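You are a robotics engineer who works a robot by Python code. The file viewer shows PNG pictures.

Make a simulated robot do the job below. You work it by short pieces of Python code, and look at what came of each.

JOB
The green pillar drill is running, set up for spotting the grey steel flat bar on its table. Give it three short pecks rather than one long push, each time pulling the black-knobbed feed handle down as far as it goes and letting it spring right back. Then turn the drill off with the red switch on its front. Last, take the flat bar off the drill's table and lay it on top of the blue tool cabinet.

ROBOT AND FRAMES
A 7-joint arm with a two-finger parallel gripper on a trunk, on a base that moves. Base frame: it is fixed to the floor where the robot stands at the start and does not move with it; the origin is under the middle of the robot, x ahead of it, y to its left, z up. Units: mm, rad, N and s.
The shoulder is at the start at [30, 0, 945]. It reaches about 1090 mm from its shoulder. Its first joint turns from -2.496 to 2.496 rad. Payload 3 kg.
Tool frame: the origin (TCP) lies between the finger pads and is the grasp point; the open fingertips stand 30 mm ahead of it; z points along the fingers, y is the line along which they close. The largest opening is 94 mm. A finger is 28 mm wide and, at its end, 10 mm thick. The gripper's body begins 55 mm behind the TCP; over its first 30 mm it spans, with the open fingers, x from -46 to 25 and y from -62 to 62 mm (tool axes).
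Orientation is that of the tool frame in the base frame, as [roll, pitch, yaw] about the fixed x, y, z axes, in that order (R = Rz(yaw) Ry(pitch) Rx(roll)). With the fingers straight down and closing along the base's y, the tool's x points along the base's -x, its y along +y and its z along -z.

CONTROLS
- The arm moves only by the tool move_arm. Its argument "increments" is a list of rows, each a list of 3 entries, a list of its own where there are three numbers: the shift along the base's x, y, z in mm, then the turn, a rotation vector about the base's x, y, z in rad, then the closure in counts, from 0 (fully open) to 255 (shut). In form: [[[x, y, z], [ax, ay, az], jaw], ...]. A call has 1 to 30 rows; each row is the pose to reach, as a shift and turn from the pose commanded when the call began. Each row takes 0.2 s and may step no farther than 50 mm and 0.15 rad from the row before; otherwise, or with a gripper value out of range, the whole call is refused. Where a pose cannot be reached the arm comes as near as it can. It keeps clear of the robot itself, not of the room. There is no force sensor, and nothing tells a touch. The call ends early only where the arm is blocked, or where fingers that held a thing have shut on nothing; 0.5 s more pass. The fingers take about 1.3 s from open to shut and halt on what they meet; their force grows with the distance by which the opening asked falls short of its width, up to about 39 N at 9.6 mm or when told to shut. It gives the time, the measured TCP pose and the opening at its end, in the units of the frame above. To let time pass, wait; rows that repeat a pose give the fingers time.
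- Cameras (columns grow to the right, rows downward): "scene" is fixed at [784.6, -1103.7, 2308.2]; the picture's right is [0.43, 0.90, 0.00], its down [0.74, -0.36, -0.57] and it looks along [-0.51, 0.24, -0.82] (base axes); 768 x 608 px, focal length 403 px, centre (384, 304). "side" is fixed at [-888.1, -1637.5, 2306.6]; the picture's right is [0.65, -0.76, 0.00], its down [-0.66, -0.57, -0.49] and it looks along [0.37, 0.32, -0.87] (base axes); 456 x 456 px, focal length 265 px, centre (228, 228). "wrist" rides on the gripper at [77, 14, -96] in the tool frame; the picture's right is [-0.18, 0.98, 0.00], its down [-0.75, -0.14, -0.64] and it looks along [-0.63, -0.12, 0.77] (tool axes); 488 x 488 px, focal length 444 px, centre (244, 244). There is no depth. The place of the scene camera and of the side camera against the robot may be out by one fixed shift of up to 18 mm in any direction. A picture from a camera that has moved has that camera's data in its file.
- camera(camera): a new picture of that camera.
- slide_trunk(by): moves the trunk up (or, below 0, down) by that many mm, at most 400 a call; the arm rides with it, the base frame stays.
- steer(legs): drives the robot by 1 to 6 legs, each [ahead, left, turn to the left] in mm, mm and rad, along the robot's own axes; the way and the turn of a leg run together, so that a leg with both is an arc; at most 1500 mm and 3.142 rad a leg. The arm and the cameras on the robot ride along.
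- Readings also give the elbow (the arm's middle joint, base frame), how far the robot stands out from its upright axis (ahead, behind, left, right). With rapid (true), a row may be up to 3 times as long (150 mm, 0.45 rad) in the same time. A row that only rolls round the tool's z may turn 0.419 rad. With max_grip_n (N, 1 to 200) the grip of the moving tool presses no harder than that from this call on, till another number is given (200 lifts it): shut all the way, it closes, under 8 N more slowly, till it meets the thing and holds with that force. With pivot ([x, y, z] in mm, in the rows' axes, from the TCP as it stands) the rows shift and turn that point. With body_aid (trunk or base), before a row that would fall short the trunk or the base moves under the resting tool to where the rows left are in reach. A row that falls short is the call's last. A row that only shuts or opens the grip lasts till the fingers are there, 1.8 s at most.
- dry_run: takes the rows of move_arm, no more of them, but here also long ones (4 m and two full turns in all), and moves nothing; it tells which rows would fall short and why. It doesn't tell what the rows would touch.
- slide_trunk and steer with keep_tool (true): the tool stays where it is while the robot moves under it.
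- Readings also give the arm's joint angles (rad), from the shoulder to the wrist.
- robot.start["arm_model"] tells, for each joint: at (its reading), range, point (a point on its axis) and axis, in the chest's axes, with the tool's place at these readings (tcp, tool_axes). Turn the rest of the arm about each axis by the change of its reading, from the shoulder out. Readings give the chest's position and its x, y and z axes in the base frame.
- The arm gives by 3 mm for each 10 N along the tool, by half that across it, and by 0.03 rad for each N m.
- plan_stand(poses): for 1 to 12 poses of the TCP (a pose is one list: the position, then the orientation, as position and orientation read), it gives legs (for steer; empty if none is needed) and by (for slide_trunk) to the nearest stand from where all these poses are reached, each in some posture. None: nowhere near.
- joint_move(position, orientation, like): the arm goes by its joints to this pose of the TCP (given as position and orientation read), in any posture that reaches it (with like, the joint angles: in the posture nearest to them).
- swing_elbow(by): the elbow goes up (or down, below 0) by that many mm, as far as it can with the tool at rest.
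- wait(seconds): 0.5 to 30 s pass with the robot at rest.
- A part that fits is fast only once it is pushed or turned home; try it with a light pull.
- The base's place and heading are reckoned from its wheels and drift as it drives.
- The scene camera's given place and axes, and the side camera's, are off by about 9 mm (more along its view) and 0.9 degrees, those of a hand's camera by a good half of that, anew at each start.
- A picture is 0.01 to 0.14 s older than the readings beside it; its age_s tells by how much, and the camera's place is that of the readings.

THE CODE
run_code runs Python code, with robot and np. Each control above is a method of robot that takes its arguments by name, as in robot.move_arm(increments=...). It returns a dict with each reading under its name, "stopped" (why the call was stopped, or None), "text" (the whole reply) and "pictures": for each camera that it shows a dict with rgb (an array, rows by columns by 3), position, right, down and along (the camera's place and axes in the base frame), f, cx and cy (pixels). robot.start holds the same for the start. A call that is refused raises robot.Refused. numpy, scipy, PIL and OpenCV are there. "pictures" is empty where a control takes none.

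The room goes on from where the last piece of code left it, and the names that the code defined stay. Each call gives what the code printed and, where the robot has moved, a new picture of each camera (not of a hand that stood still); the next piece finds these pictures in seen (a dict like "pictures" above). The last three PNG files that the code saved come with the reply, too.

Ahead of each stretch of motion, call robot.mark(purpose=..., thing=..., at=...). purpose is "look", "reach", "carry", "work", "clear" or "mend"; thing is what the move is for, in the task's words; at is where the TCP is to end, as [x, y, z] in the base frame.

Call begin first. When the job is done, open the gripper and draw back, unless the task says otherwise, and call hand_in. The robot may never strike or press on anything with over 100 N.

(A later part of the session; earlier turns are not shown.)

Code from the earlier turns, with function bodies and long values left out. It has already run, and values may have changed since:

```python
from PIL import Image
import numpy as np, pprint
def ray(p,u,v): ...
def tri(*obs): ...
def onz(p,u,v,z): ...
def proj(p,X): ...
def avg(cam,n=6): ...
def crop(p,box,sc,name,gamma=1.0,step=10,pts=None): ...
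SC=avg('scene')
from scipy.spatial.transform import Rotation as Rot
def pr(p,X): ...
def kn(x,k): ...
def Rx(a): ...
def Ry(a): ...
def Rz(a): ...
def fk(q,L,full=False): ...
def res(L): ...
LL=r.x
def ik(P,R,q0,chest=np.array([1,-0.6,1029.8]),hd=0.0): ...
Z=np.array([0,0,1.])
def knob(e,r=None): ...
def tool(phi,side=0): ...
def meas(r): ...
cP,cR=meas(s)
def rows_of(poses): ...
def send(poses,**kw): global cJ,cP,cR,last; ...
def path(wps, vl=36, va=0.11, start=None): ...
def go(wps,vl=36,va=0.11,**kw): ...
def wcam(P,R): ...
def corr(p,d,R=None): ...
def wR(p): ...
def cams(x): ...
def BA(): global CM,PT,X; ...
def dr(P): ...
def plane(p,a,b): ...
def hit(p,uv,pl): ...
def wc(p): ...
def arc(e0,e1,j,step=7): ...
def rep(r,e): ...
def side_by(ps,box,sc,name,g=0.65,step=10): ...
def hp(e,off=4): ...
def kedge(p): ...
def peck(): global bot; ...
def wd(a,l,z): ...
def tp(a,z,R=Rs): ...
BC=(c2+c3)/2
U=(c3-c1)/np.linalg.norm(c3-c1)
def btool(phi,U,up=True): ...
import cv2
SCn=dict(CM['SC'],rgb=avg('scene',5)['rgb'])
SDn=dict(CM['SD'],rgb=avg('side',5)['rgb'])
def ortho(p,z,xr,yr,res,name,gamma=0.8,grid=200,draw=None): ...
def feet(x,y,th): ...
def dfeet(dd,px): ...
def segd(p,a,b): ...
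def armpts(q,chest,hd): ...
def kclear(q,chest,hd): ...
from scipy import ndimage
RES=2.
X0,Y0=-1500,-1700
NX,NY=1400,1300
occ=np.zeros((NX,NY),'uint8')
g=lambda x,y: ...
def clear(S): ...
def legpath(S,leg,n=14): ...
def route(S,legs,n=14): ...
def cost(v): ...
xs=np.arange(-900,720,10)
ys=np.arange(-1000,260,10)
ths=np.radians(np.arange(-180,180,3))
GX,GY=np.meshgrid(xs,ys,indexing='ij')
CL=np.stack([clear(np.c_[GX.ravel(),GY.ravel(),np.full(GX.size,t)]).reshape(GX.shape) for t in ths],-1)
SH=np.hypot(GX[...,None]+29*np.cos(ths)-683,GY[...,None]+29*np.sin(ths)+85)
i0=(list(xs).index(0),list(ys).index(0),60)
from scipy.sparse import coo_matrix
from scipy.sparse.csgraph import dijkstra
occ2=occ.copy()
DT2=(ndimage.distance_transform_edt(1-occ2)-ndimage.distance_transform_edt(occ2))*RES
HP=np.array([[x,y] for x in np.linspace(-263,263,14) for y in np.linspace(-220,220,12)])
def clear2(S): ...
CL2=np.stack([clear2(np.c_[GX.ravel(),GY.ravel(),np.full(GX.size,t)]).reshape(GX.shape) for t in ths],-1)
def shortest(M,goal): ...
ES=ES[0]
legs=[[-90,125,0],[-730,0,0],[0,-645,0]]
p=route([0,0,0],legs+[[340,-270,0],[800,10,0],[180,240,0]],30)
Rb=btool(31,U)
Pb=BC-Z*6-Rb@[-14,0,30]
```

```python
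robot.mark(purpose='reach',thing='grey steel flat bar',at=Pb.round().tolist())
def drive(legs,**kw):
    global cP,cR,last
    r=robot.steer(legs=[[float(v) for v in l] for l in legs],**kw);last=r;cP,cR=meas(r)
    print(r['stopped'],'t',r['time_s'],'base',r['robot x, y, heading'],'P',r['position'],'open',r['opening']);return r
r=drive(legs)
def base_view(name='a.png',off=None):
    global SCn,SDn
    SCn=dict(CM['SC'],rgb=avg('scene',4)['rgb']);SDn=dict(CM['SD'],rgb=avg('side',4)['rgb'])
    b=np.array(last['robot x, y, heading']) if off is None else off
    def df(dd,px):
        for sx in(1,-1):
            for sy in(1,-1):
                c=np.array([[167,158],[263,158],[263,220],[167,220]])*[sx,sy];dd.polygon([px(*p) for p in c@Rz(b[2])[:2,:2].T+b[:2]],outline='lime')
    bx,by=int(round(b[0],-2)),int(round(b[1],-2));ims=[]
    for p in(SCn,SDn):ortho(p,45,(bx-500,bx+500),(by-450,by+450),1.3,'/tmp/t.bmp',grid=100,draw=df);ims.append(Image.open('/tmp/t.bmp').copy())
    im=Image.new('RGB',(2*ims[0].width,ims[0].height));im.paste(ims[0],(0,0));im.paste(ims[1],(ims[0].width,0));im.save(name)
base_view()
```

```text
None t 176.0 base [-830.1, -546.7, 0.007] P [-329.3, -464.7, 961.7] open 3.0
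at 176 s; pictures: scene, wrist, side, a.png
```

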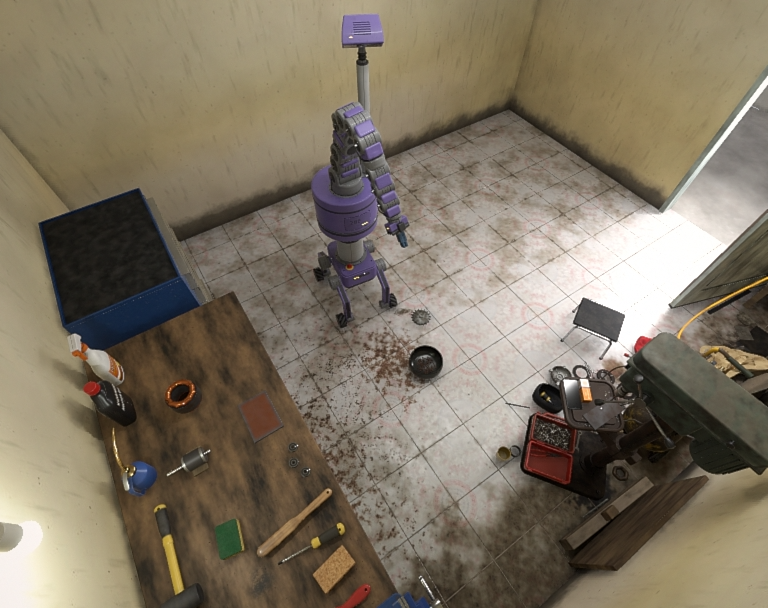

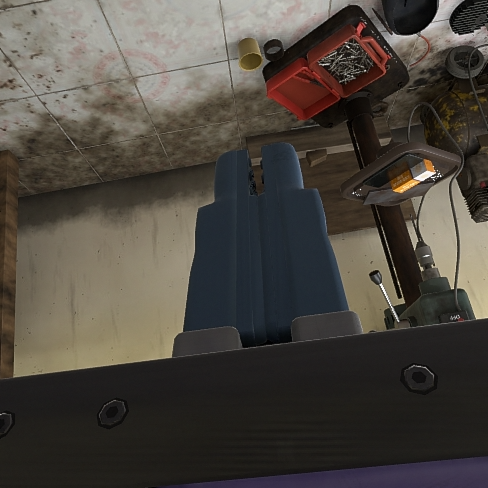

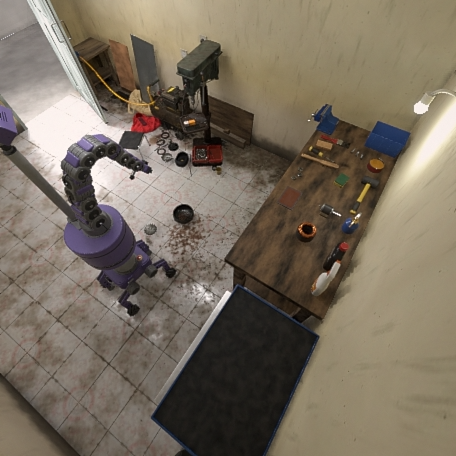

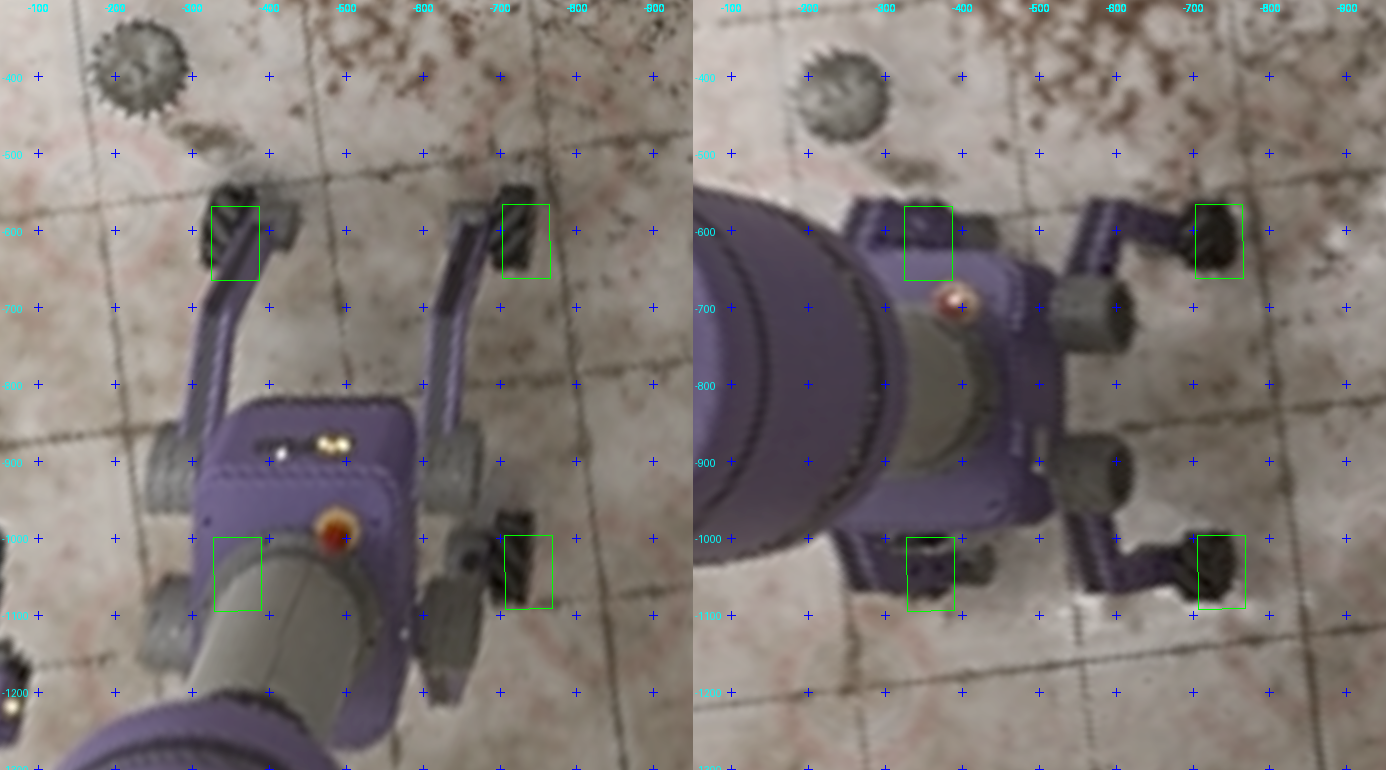

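```python
print('vice',tri((CM['SC'],428,590),(CM['SD'],313,116)),'bench edge',onz(CM['SC'],390,590,851),onz(CM['SD'],300,155,851),'wall',onz(CM['SD'],275,172,0))
crop(SDn,(230,90,350,300),5,'b.png',0.7,20)
SDfree=SDn;SCfree=SCn
side_by([SC,SCn],(400,300,700,520),2.3,'c.png',0.7,50)
r=drive([[340,-250,0],[1000,0,0]])
base_view()
```

```text
vice (array([ 871.1, -998.4,  936.3]), [4.1, 4.1]) bench edge [  825.5 -1088.7   851. ] [  545.5 -1116.3   851. ] wall [ 984.9 -735.7    0. ]
None t 183.5 base [548.5, -789.8, 0.013] P [1048.2, -707.1, 961.9] open 3.0
at 183 s; pictures: scene, wrist, side, b.png, c.png, a.png
```

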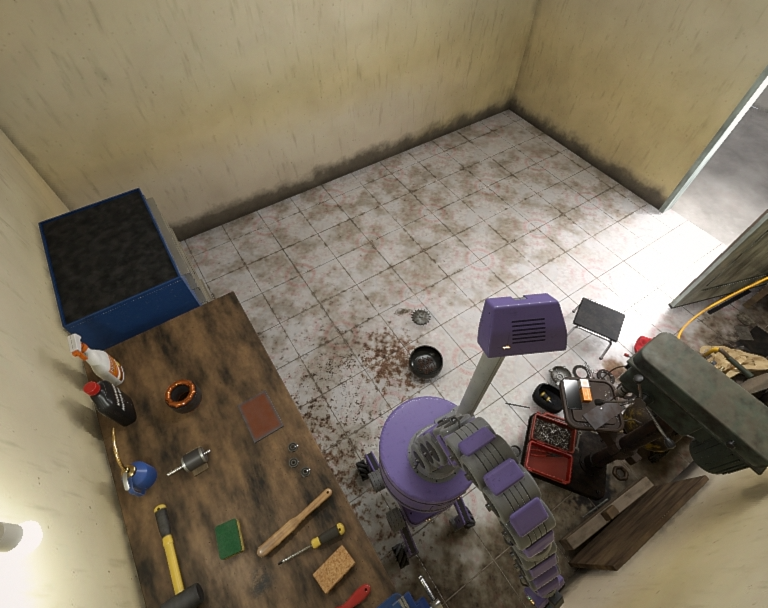

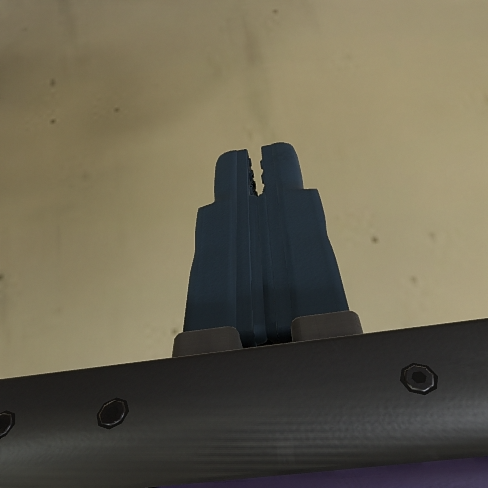

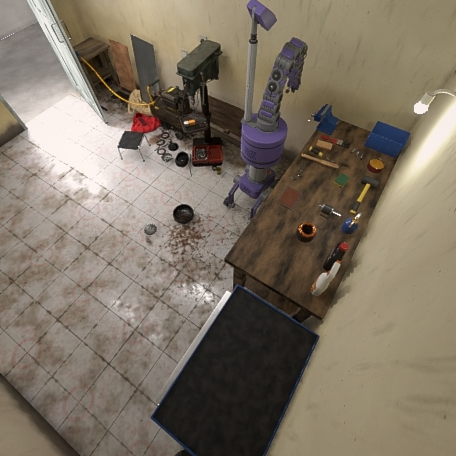

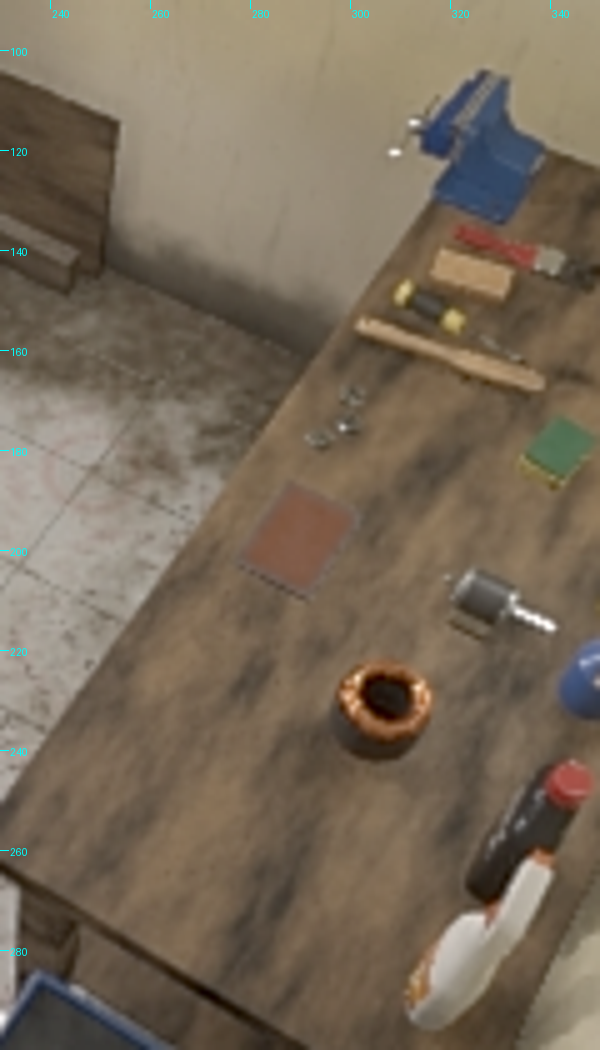

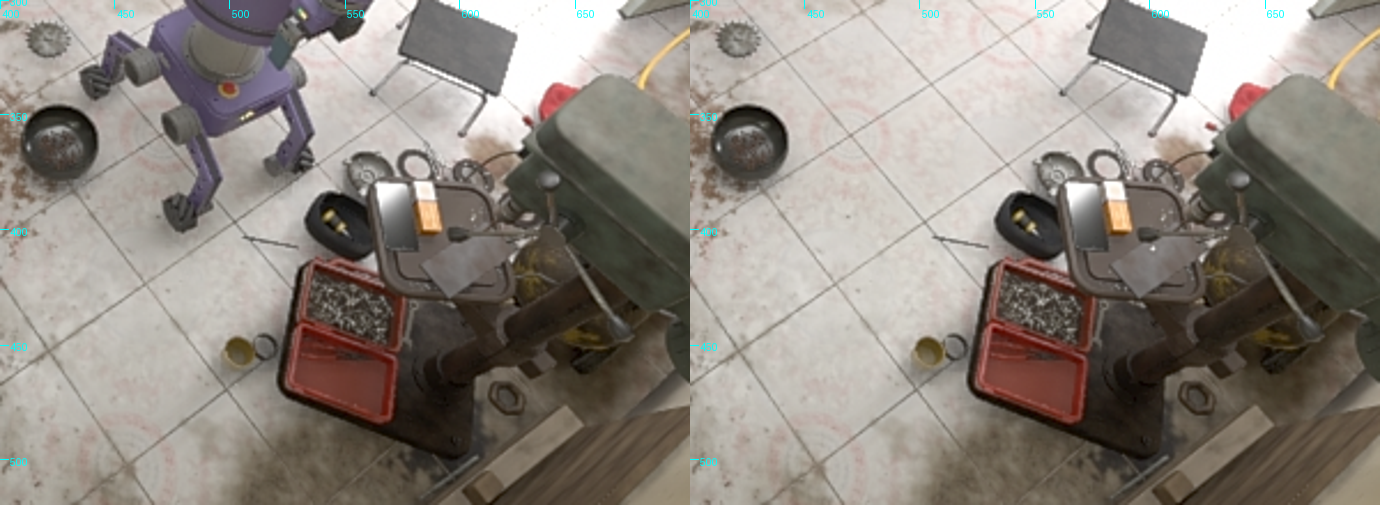

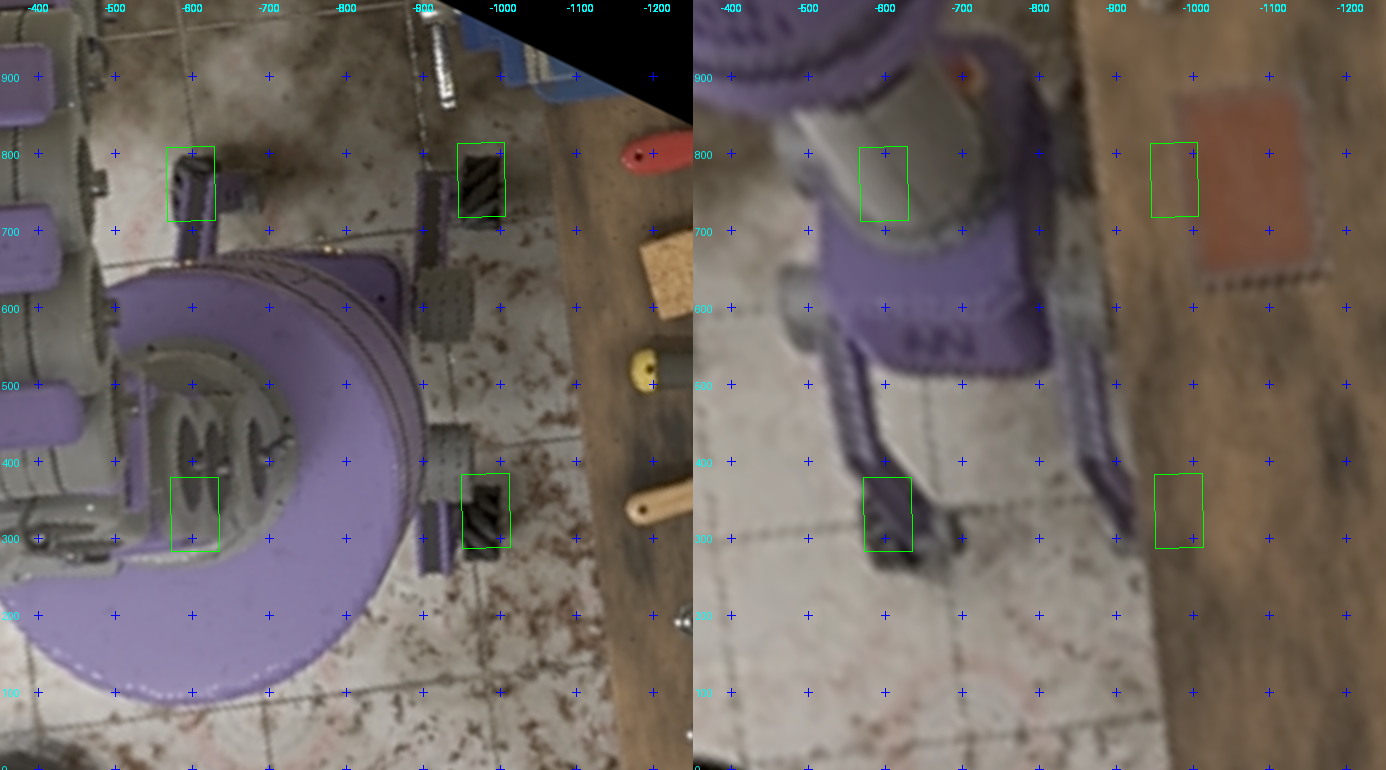

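```python
print(last['text'])
ST=np.array([530,-553,996.])
for nm,qq in(('A',[-1.35,.63,0,.3,-.6,-.4,2.8]),('B',[-1.35,.63,0,.3,2.5,.4,-.3]),('C',[-1.35,.63,0,.3,-.6,-.4,-2.9])):
    q=np.array(qq);print(nm)
    for b in (130,100,50,0,-15):
        q,er=ik(Pb-U*b+Z*min(b/2,25),Rb,q,ST,0.01);print('  ',b,round(er,1),q.round(2),round(kclear(q,ST,0.01)))
```

```text
time_s: 183.5
position: [1048.2, -707.1, 961.9]
orientation: [3.071, 0.525, -2.956]
opening: 3.0
joint angles: [-0.12, 0.108, 0.075, 0.604, 0.045, -0.038, -0.202]
elbow: [845.2, -778.3, 1371.1]
trunk travel left (down, up): [-43.0, 347.0]
robot x, y, heading: [548.5, -789.8, 0.013]
stands out: [530.0, 283.0, 255.0, 257.0]
chest position: [549.0, -792.4, 1035.8]
chest axes: [[0.9999, 0.0139, -0.0017], [-0.0139, 0.9999, -0.0008], [0.0016, 0.0008, 1.0]]
A
   130 0.0 [-1.18  0.58  0.08  0.45 -0.53 -0.47  2.93] 148
   100 0.0 [-1.23  0.58  0.08  0.43 -0.49 -0.44  2.99] 133
   50 0.0 [-0.87  0.6  -0.25  0.37 -0.19 -0.37  3.  ] 109
   0 0.0 [-0.9   0.64 -0.22  0.29 -0.23 -0.3   3.  ] 95
   -15 7.0 [-0.94  0.65 -0.2   0.27 -0.22 -0.28  3.  ] 84
B
   130 0.0 [-1.19  0.58  0.09  0.45  2.6   0.47 -0.21] 148
   100 0.0 [-1.24  0.58  0.08  0.43  2.65  0.44 -0.15] 133
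   50 0.0 [-1.29  0.59  0.07  0.39  2.71  0.4  -0.06] 109
   0 0.0 [-1.32  0.63  0.04  0.31  2.74  0.34  0.04] 90
   -15 0.0 [-1.33  0.64  0.04  0.28  2.74  0.31  0.07] 82
C
   130 0.0 [-1.99  0.63  0.6   0.39 -0.87 -0.44 -3.  ] 148
   100 0.0 [-1.98  0.63  0.55  0.37 -0.81 -0.42 -2.95] 133
   50 0.0 [-1.95  0.63  0.48  0.33 -0.72 -0.38 -2.86] 109
   0 0.0 [-1.71  0.65  0.28  0.28 -0.55 -0.34 -2.88] 88
   -15 0.0 [-1.53  0.65  0.16  0.27 -0.48 -0.32 -2.96] 80
at 183 s; pictures: none, as the robot has not moved
```

```python
ST=np.array([508,-540,996.]);BK=130
q,er=ik(Pb-U*BK+Z*25,Rb,[-1.15,.58,0.08,.45,2.55,.47,-.25],ST,0.01);qT=q;print(q.round(2),er)
for b in (60,0,-15):q,er=ik(Pb-U*b+Z*min(b/2,25),Rb,q,ST,0.01);print('  ',b,round(er,1),q.round(2),round(kclear(q,ST,0.01)))
ch=np.array([549,-791,996.]);hd=0.013;qa=np.array(last['joint angles'])
pa=armpts(qa,ch,hd)[-1];pb=armpts(qT,ch,hd)[-1];mx=0
for t in np.linspace(0,1,9):
    pts=armpts(qa+(qT-qa)*t,ch,hd);print(round(t,2),pts[-1].round(),round(segd(pts[-1],pa,pb)));mx=max(mx,pts[:,0].max())
RT=Rz(hd)@fk(qT,LL)[1]
if mx<1090:
    robot.mark(purpose='reach',thing='grey steel flat bar',at=(Pb+[18,1,0]).round().tolist())
    r=robot.slide_trunk(by=-40);print(r['stopped'],r['chest position'])
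    try:
        r=robot.joint_move(position=pb.round(1).tolist(),orientation=Rot.from_matrix(RT).as_euler('xyz').round(4).tolist(),like=qT.round(3).tolist());print(r['text'])
    except robot.Refused as ex:print('refused',ex)
    last=r;cP,cR=meas(r)
```

```text
[-1.11  0.58  0.09  0.45  2.54  0.46 -0.24] 7.583723586210658e-05
   60 0.0 [-1.21  0.58  0.07  0.4   2.64  0.41 -0.09] 113
   0 0.0 [-1.26  0.62  0.04  0.31  2.69  0.34  0.03] 89
   -15 0.0 [-1.26  0.64  0.03  0.29  2.69  0.32  0.06] 81
0.0 [1045. -704.  923.] 0
0.12 [ 988. -650.  847.] 18
0.25 [ 918. -583.  792.] 25
0.38 [ 849. -511.  754.] 44
0.5 [ 790. -439.  723.] 68
0.62 [ 748. -373.  690.] 82
0.75 [ 723. -322.  646.] 77
0.88 [ 714. -293.  592.] 48
1.0 [ 720. -292.  534.] 0
None [548.2, -792.4, 996.0]
time_s: 189.5
position: [719.8, -292.5, 534.4]
orientation: [-3.138, -1.027, 1.629]
opening: 3.0
joint angles: [-1.225, 0.581, 0.195, 0.452, 2.433, 0.456, -0.236]
elbow: [775.9, -463.0, 880.3]
trunk travel left (down, up): [-3.0, 387.0]
robot x, y, heading: [548.2, -789.8, 0.013]
stands out: [314.0, 282.0, 531.0, 257.0]
chest position: [547.1, -789.7, 994.0]
chest axes: [[0.9999, 0.0139, -0.0013], [-0.0139, 0.9999, -0.0037], [0.0012, 0.0037, 1.0]]
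at 190 s; pictures: scene, wrist, side
```

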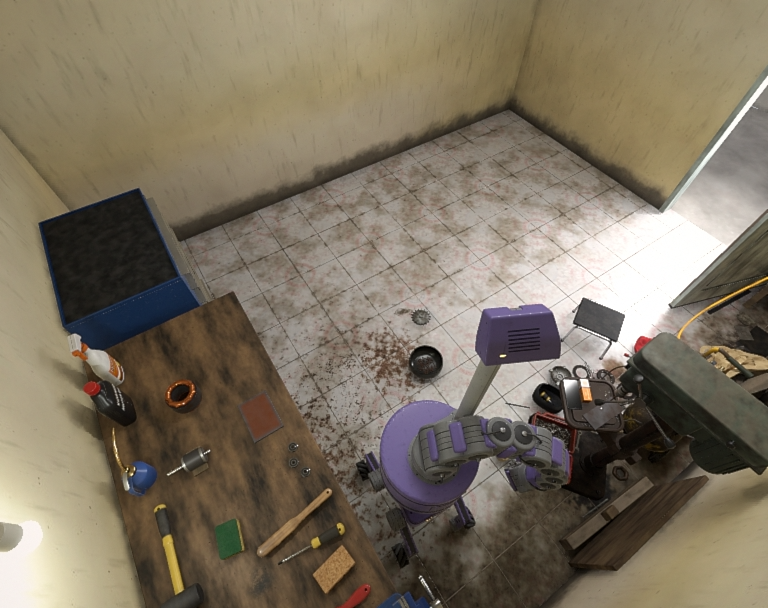

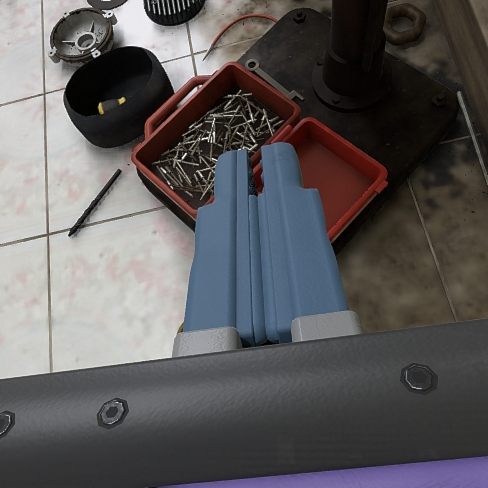

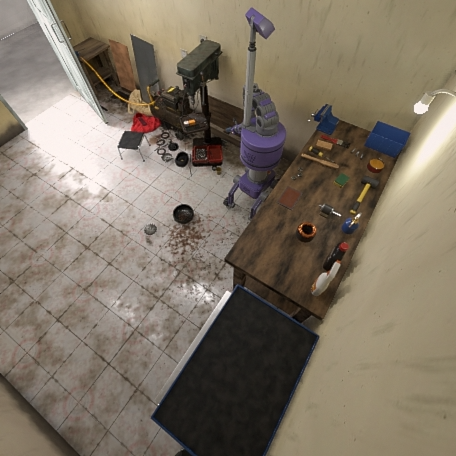

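```python
W8=wc(avg('wrist',2))
a=[onz(W8,120,171,5),onz(W8,72,235,5),onz(W8,459,92,5)];b=[onz(CM['SC'],529.3,407.5,5),onz(CM['SC'],505.7,403.3,5),onz(CM['SC'],607.5,499.3,5)]
print(a,b,np.array(a)-b)
off=(np.array(a)-b).mean(0)
if np.linalg.norm(off[:2]-[18,1])<20:
    r=drive([[-20,243,0]])
    base_view()
    W9=avg('wrist',3);r9=r
    crop(W9,(0,0,488,360),2.5,'b.png',0.7,20)
```

```text
[array([430.9,  43. ,   5. ]), array([351.8, -67. ,   5. ]), array([1002.1,  114. ,    5. ])] [array([423.7,  53.3,   5. ]), array([341.3, -57.1,   5. ]), array([1003.1,  113.7,    5. ])] [[  7.2 -10.3   0. ]
 [ 10.5  -9.9   0. ]
 [ -1.    0.3   0. ]]
None t 191.8 base [524.1, -549.8, 0.008] P [696.5, -49.0, 533.9] open 3.0
at 192 s; pictures: scene, wrist, side, a.png, b.png
```

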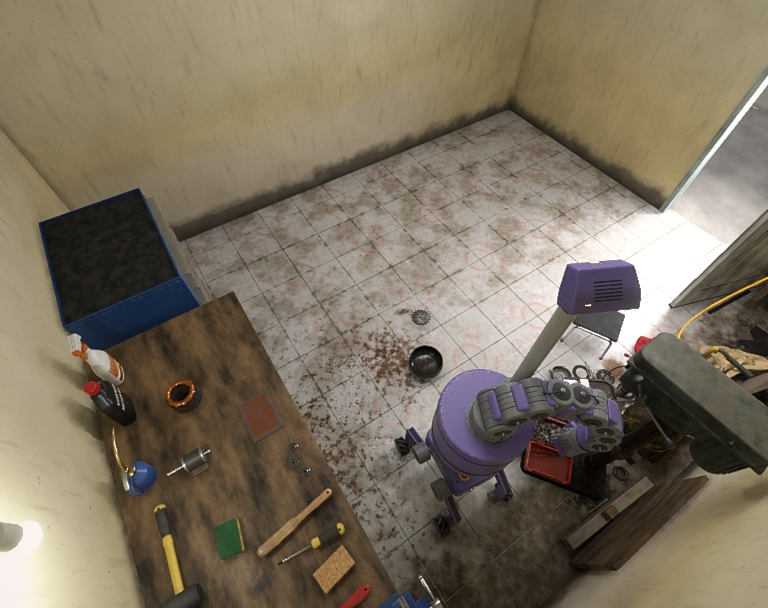

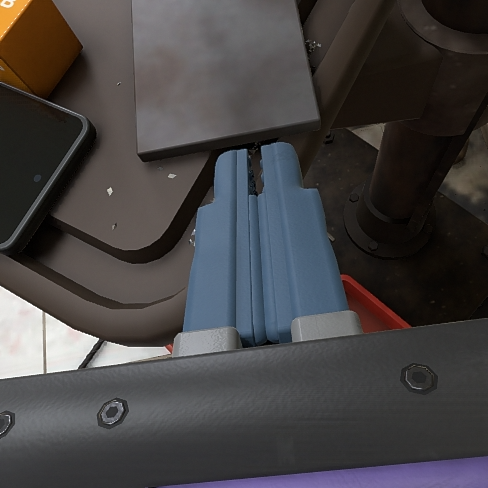

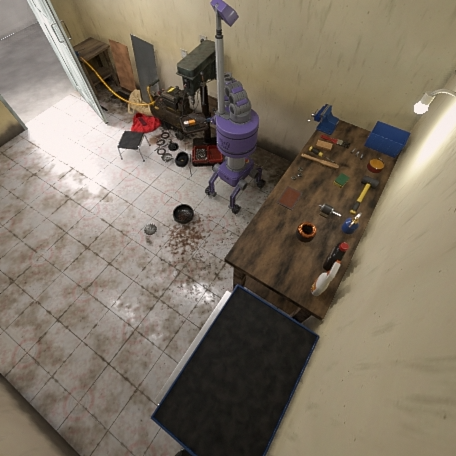

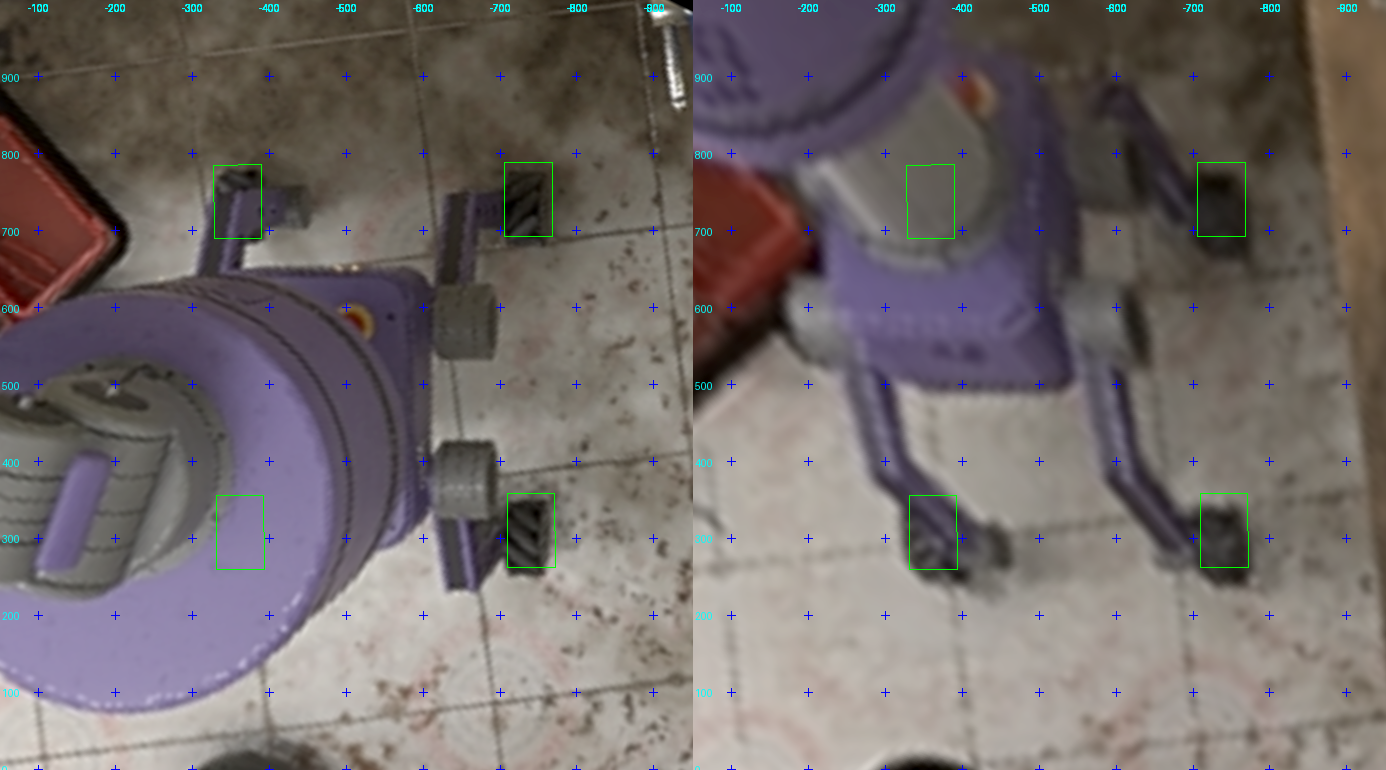

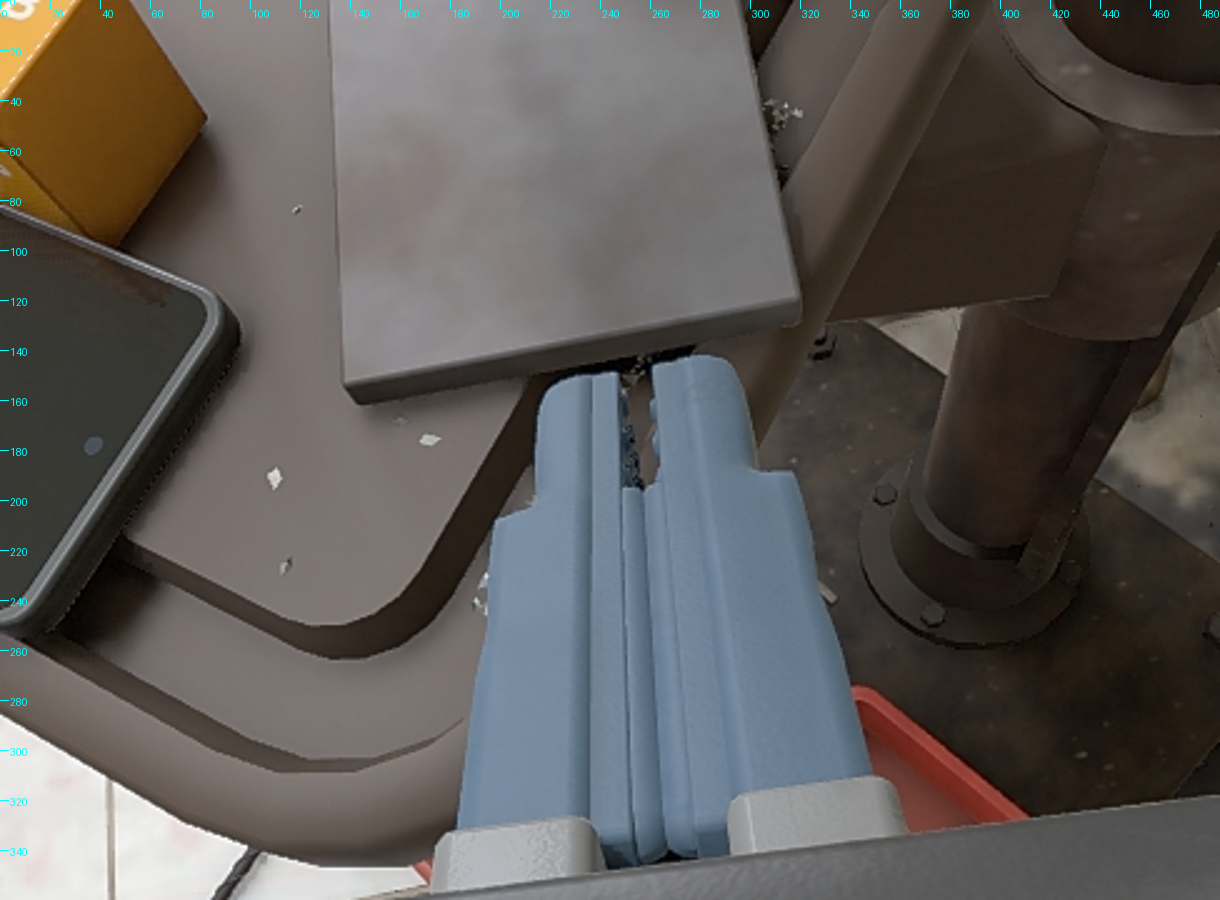

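```python
w9=wc(W9)
crop(W9,(120,100,340,180),6,'a.png',0.7,10)
for z in (484,488,492,496):
    a,b,c,d=[onz(w9,*uv,z) for uv in[(137,153.5),(320.5,117),(131.5,0),(295,0)]]
    e1,e2,e3=[onz(CM['W1'],u,v,z) for u,v in[(258.8,55.2),(245.2,98),(355.6,82)]]
    print(z,a,b,'w',np.linalg.norm(a-b).round(1),'W1 w,l',np.linalg.norm(e1-e2).round(1),np.linalg.norm(e1-e3).round(1),'dirs',[np.degrees(np.arctan2(v[1],v[0])).round(1) for v in(c-a,d-b,b-a)],'off',(a-e1).round(1),(b-e2).round(1))
    for top,uv in((a,(143.5,161.5)),(b,(320,129))):
        o,dd=ray(w9,*uv);t=((top-o)[:2]@dd[:2])/(dd[:2]@dd[:2]);print('    bottom',(o+t*dd).round(1))
print('box',onz(w9,82.5,47,480),'phone',onz(w9,96,135,482),'cam',w9['position'])
print(last['text'])
```

```text
484 [637.5  16.8 484. ] [720.4  23.8 484. ] w 83.2 W1 w,l 78.8 187.2 dirs [np.float64(93.9), np.float64(94.9), np.float64(4.8)] off [-2.4  4.6  0. ] [1.8 6.8 0. ]
    bottom [637.7  16.9 476.3]
    bottom [720.2  23.8 474.6]
488 [639.2  14.2 488. ] [720.1  21.1 488. ] w 81.2 W1 w,l 78.3 186.2 dirs [np.float64(94.0), np.float64(94.9), np.float64(4.9)] off [0.5 3.1 0. ] [3.2 5.2 0. ]
    bottom [639.4  14.3 480.6]
    bottom [719.9  21.1 478.9]
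492 [640.9  11.7 492. ] [719.8  18.4 492. ] w 79.2 W1 w,l 78.0 185.2 dirs [np.float64(93.9), np.float64(94.8), np.float64(4.9)] off [3.5 1.7 0. ] [4.5 3.6 0. ]
    bottom [641.1  11.8 484.8]
    bottom [719.6  18.4 483.1]
496 [642.6   9.2 496. ] [719.5  15.8 496. ] w 77.2 W1 w,l 77.5 184.2 dirs [np.float64(94.0), np.float64(94.9), np.float64(4.9)] off [6.4 0.3 0. ] [5.9 2.1 0. ]
    bottom [642.7   9.3 489. ]
    bottom [719.3  15.8 487.2]
box [603.7  86.6 480. ] phone [616.   30.7 482. ] cam [707.95181661 -88.48918855 651.81431983]
time_s: 191.8
position: [696.5, -49.0, 533.9]
orientation: [-3.138, -1.027, 1.631]
opening: 3.0
joint angles: [-1.223, 0.581, 0.197, 0.452, 2.433, 0.456, -0.236]
elbow: [756.8, -220.7, 881.1]
trunk travel left (down, up): [-2.0, 388.0]
robot x, y, heading: [524.1, -549.8, 0.008]
stands out: [314.0, 284.0, 531.0, 251.0]
chest position: [523.1, -545.6, 995.3]
chest axes: [[0.9999, 0.0141, -0.0013], [-0.0141, 0.9999, -0.0038], [0.0012, 0.0038, 1.0]]
at 192 s; pictures: a.png
```

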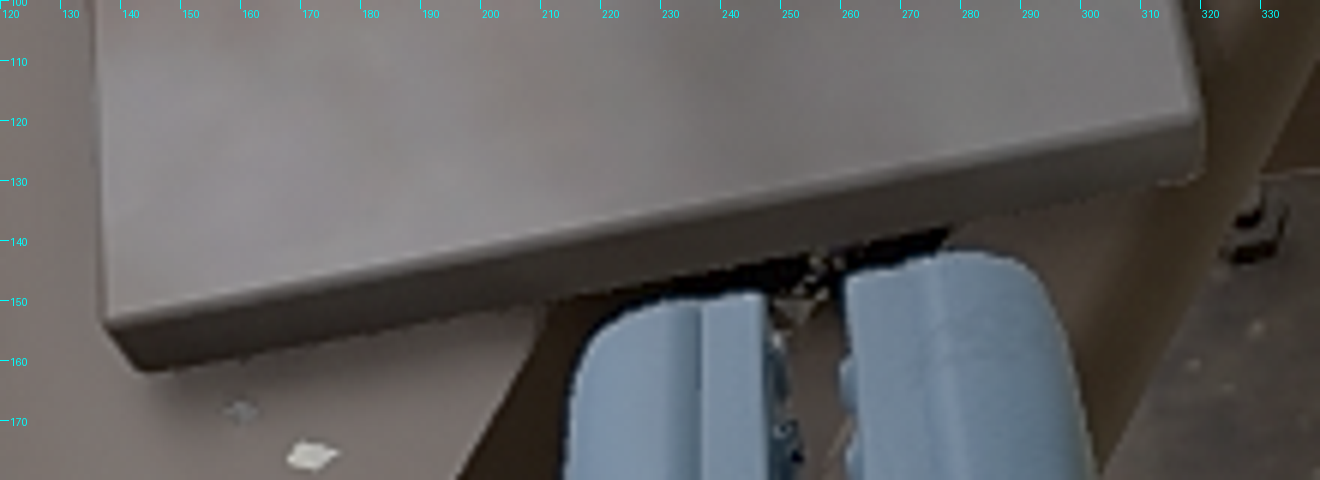

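```python
U=np.array([np.cos(np.radians(94.5)),np.sin(np.radians(94.5)),0]);BC=np.array([673.4,106,494.]);Rb=btool(31,U)
def bp(back,zc,R=None):
    R=Rb if R is None else R
    P=BC-U*back;P=np.array([P[0],P[1],zc])-R@[-13.5,0,29.5];return P
robot.mark(purpose='reach',thing='grey steel flat bar',at=bp(0,487).round().tolist())
pp=path([(bp(48,503),Rb,0)],vl=16);t=robot.dry_run(increments=rows_of(pp+[(bp(0,486),Rb,0)]))['text'];print(t)
r=send(pp)
W10=avg('wrist',3);r10=r;w10=wc(W10)
crop(w10,(0,0,488,360),2.5,'b.png',0.7,20,pts=[[641.8,10.4,494],[719.6,17.1,494],BC])
```

```text
every row is in reach
t 193.7 P [678.8  41.5 529.5] err [ 0.2  1.6 -0.3] [-0.     0.004 -0.001] open 94.0 q [-1.347, 0.588, 0.134, 0.382, 2.601, 0.394, -0.03]
at 194 s; pictures: scene, wrist, side, b.png
```

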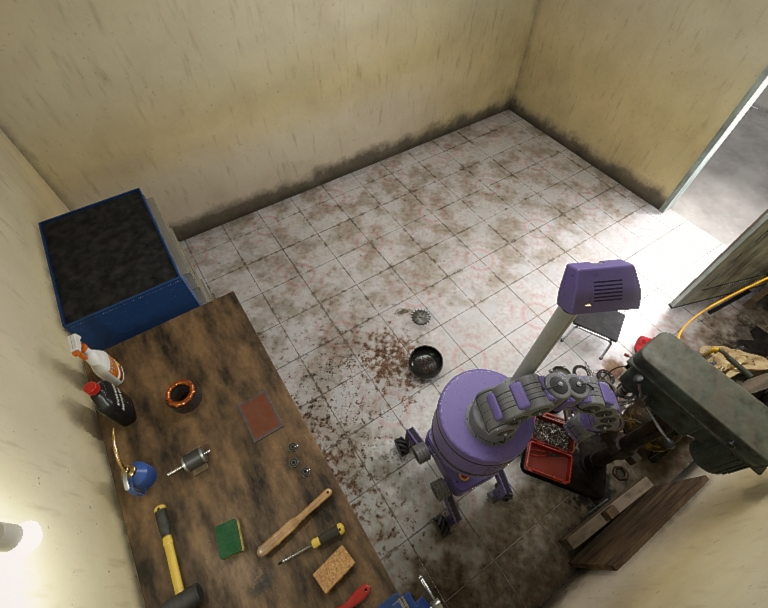

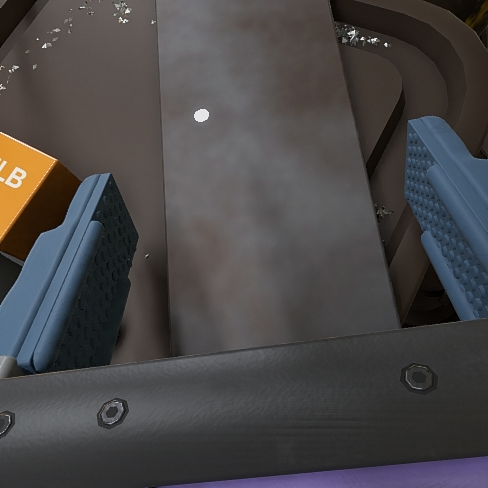

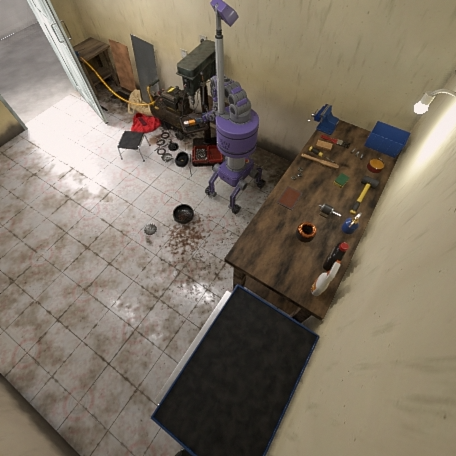

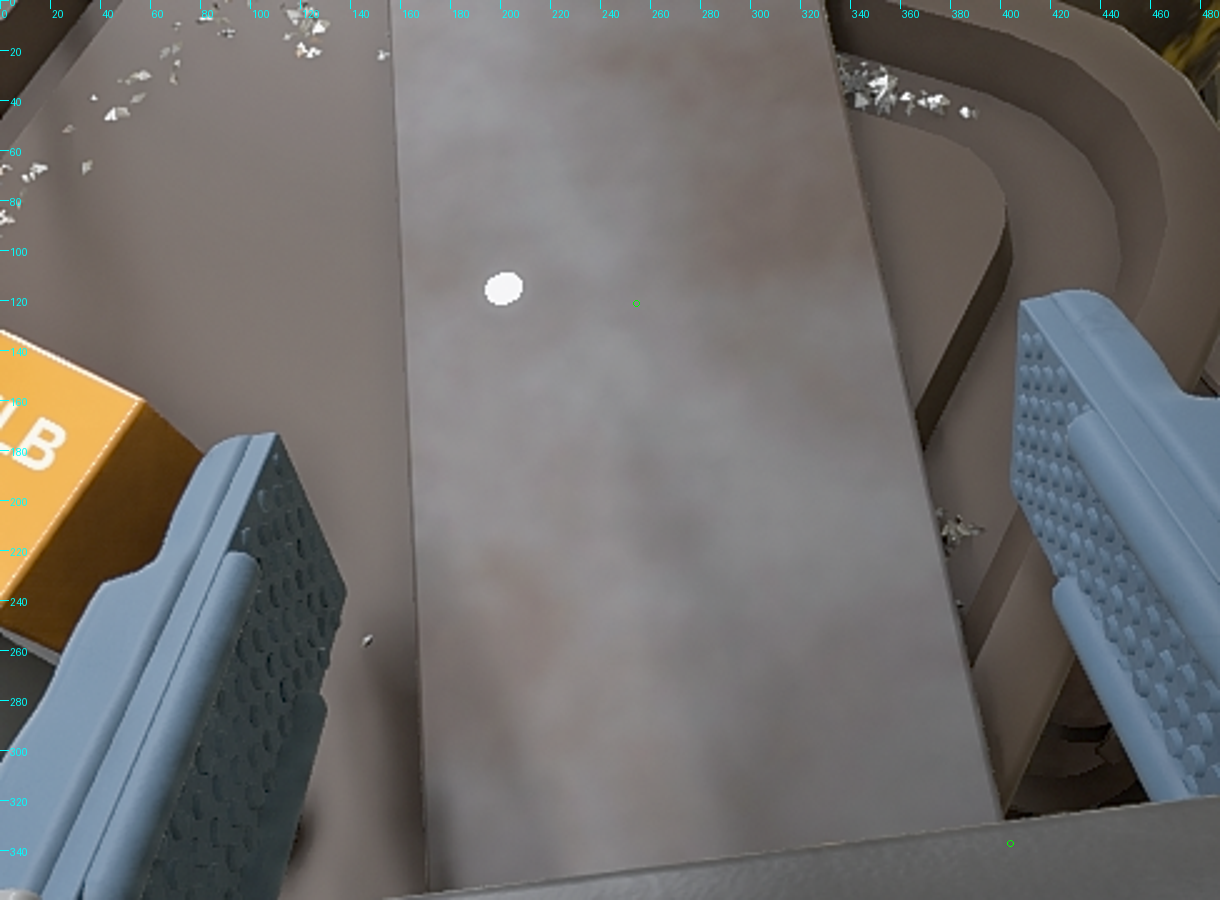

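```python
print('chip',tri((w9,118.8,83.7),(w10,147,256.2)),'trough chip',tri((w9,320.5,45.3),(w10,393,212)))
for z in (490,492,494):
    a,b,c,d=[onz(w10,*uv,z) for uv in[(171,356),(401.5,328),(155.7,0),(329,0)]]
    V=np.array([U[1],-U[0],0]);print(z,[((x-BC)@V).round(1) for x in(a,b,c,d)],'spot',onz(w10,201.5,115.3,z),onz(CM['SC'],601.3,408,z))
print('box top corner',[onz(w10,57.5,159,z) for z in(514,518,522)],'box bottom',onz(w9,82.5,47,484))
print(proj(w10,BC+U*92.5))
```

```text
chip (array([627.7,  54.3, 486.7]), [0.5, 0.5]) trough chip (array([725. ,  67.7, 477.5]), [0.4, 0.4])
490 [np.float64(-41.3), np.float64(39.8), np.float64(-39.9), np.float64(40.2)] spot [650.3 114.7 490. ] [650.  112.3 490. ]
492 [np.float64(-40.7), np.float64(39.3), np.float64(-39.3), np.float64(39.8)] spot [650.8 113.3 492. ] [650.1 111.  492. ]
494 [np.float64(-40.0), np.float64(38.9), np.float64(-38.6), np.float64(39.4)] spot [651.3 111.9 494. ] [650.3 109.6 494. ]
box top corner [array([601.3,  85.9, 514. ]), array([603.9,  83.4, 518. ]), array([606.6,  80.8, 522. ])] box bottom [606.1  82.5 484. ]
[232.3 -43.2]
at 194 s; pictures: none, as the robot has not moved
```

```python
pp=[(bp(36,501),Rb,14),(bp(20,497),Rb,14),(bp(8,492),Rb,14),(bp(2,487.5),Rb,14),(bp(1,485),Rb,14)]
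r=send(pp,max_grip_n=200)
P,R=meas(r);print('corner',P+R@[-13.5,0,29.5])
W11=avg('wrist',1)
if not r['stopped'] and (P+R@[-13.5,0,29.5])[2]<488.5:
    r=send([(bp(1,485),Rb,255)])
W12=avg('wrist',2)
side_by([W11,W12],(0,0,488,380),1.45,'a.png',0.7,40)
```

```text
t 194.9 P [676.6  83.6 517.4] err [ 1.7 -3.1  5.6] [ 0.011  0.001 -0.002] open 88.7 q [-1.365, 0.614, 0.099, 0.321, 2.653, 0.351, 0.063]
corner [675.18028418 102.17935775 490.8426682 ]
at 195 s; pictures: scene, wrist, side, a.png
```

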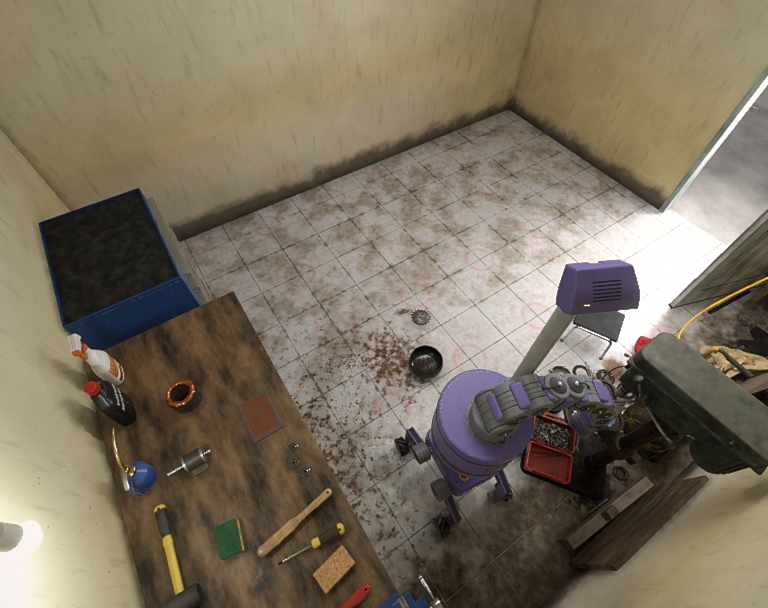

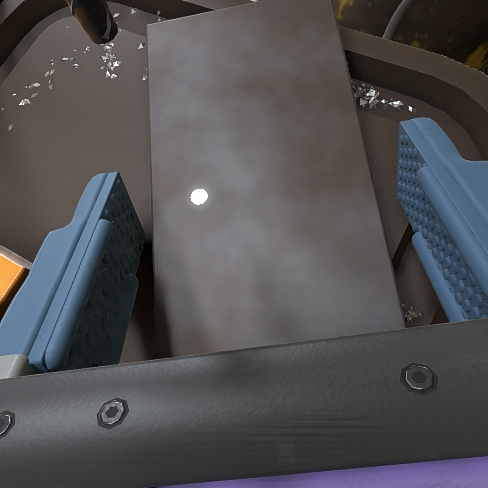

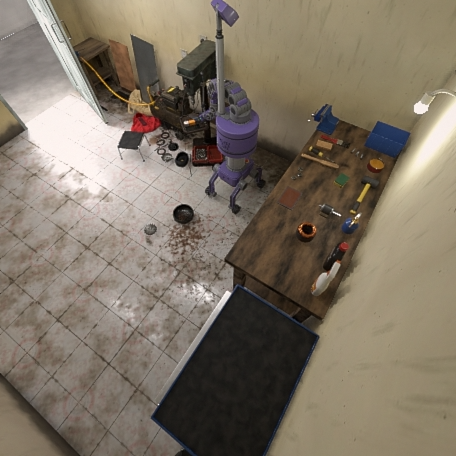

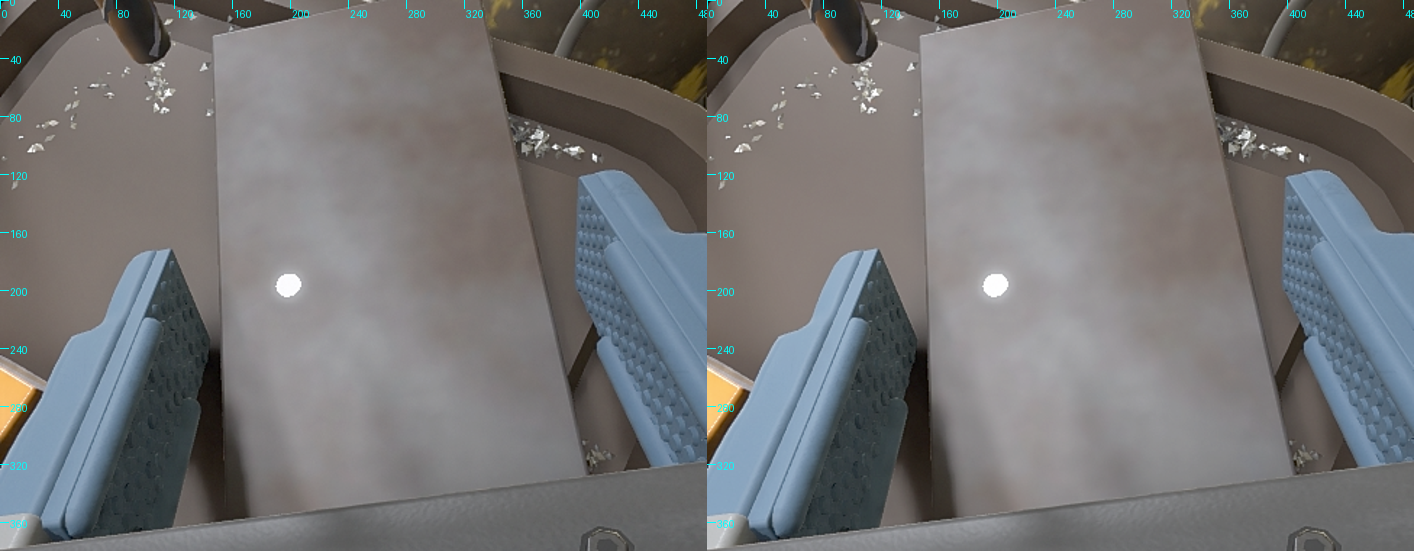

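```python
print(last['text']);print(r10['chest position'],r10['chest axes'])
w11=wc(W12)
for z in (490,494,498):
    a,b,c,d=[onz(w11,*uv,z) for uv in[(155.7,356),(405,328),(147,25),(331,0)]]
    print(z,[((x-BC)@V).round(1) for x in(a,b,c,d)],'far',((c-BC)@U).round(1),'spot',onz(w11,199,196.7,z))
print('spot',tri((w10,201.5,115.3),(w11,199,196.7)))
print('chip',tri((w10,46.5,45.5),(w11,24.5,102)),tri((w10,34.5,66.8),(w11,10.5,127)))
print('corners',[proj(w11,meas(last)[0]+meas(last)[1]@[-13.5,sy*44.35,29]) for sy in(-1,1)])
side_by([W12],(90,150,190,330),6,'a.png',0.5,10)
side_by([W12],(360,100,460,280),6,'b.png',0.5,10)
side_by([W11,W12,seen['wrist']],(60,0,140,60),5,'c.png',0.6,20)
```

```text
time_s: 194.9
position: [676.6, 83.6, 517.4]
orientation: [3.141, -1.041, 1.648]
opening: 88.7
joint angles: [-1.365, 0.614, 0.099, 0.321, 2.653, 0.351, 0.063]
elbow: [683.6, -151.0, 862.8]
joints allow a turn about the tool's z of: [3.142, -0.175]
trunk travel left (down, up): [-2.0, 388.0]
robot x, y, heading: [521.7, -551.2, 0.012]
stands out: [278.0, 284.0, 667.0, 252.0]
chest position: [524.2, -548.6, 993.8]
chest axes: [[0.9999, 0.0139, -0.0006], [-0.0139, 0.9999, -0.0013], [0.0005, 0.0013, 1.0]]
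[522.8, -545.7, 995.3] [[0.9999, 0.014, -0.001], [-0.014, 0.9999, -0.0041], [0.0009, 0.0041, 1.0]]
490 [np.float64(-40.8), np.float64(39.9), np.float64(-39.3), np.float64(40.4)] far 96.5 spot [650.8 113.1 490. ]
494 [np.float64(-39.4), np.float64(39.0), np.float64(-37.9), np.float64(39.6)] far 92.0 spot [651.8 111.1 494. ]
498 [np.float64(-38.1), np.float64(38.2), np.float64(-36.5), np.float64(38.6)] far 87.5 spot [652.9 109.2 498. ]
spot (array([652.3, 109.8, 496.8]), [0.3, 0.3])
chip (array([568.9, 170.3, 485.3]), [0.2, 0.2]) (array([564.3, 157.6, 485.6]), [0.2, 0.2])
corners [array([144.9, 237.3]), array([394.4, 198.2])]
at 195 s; pictures: a.png, b.png, c.png
```

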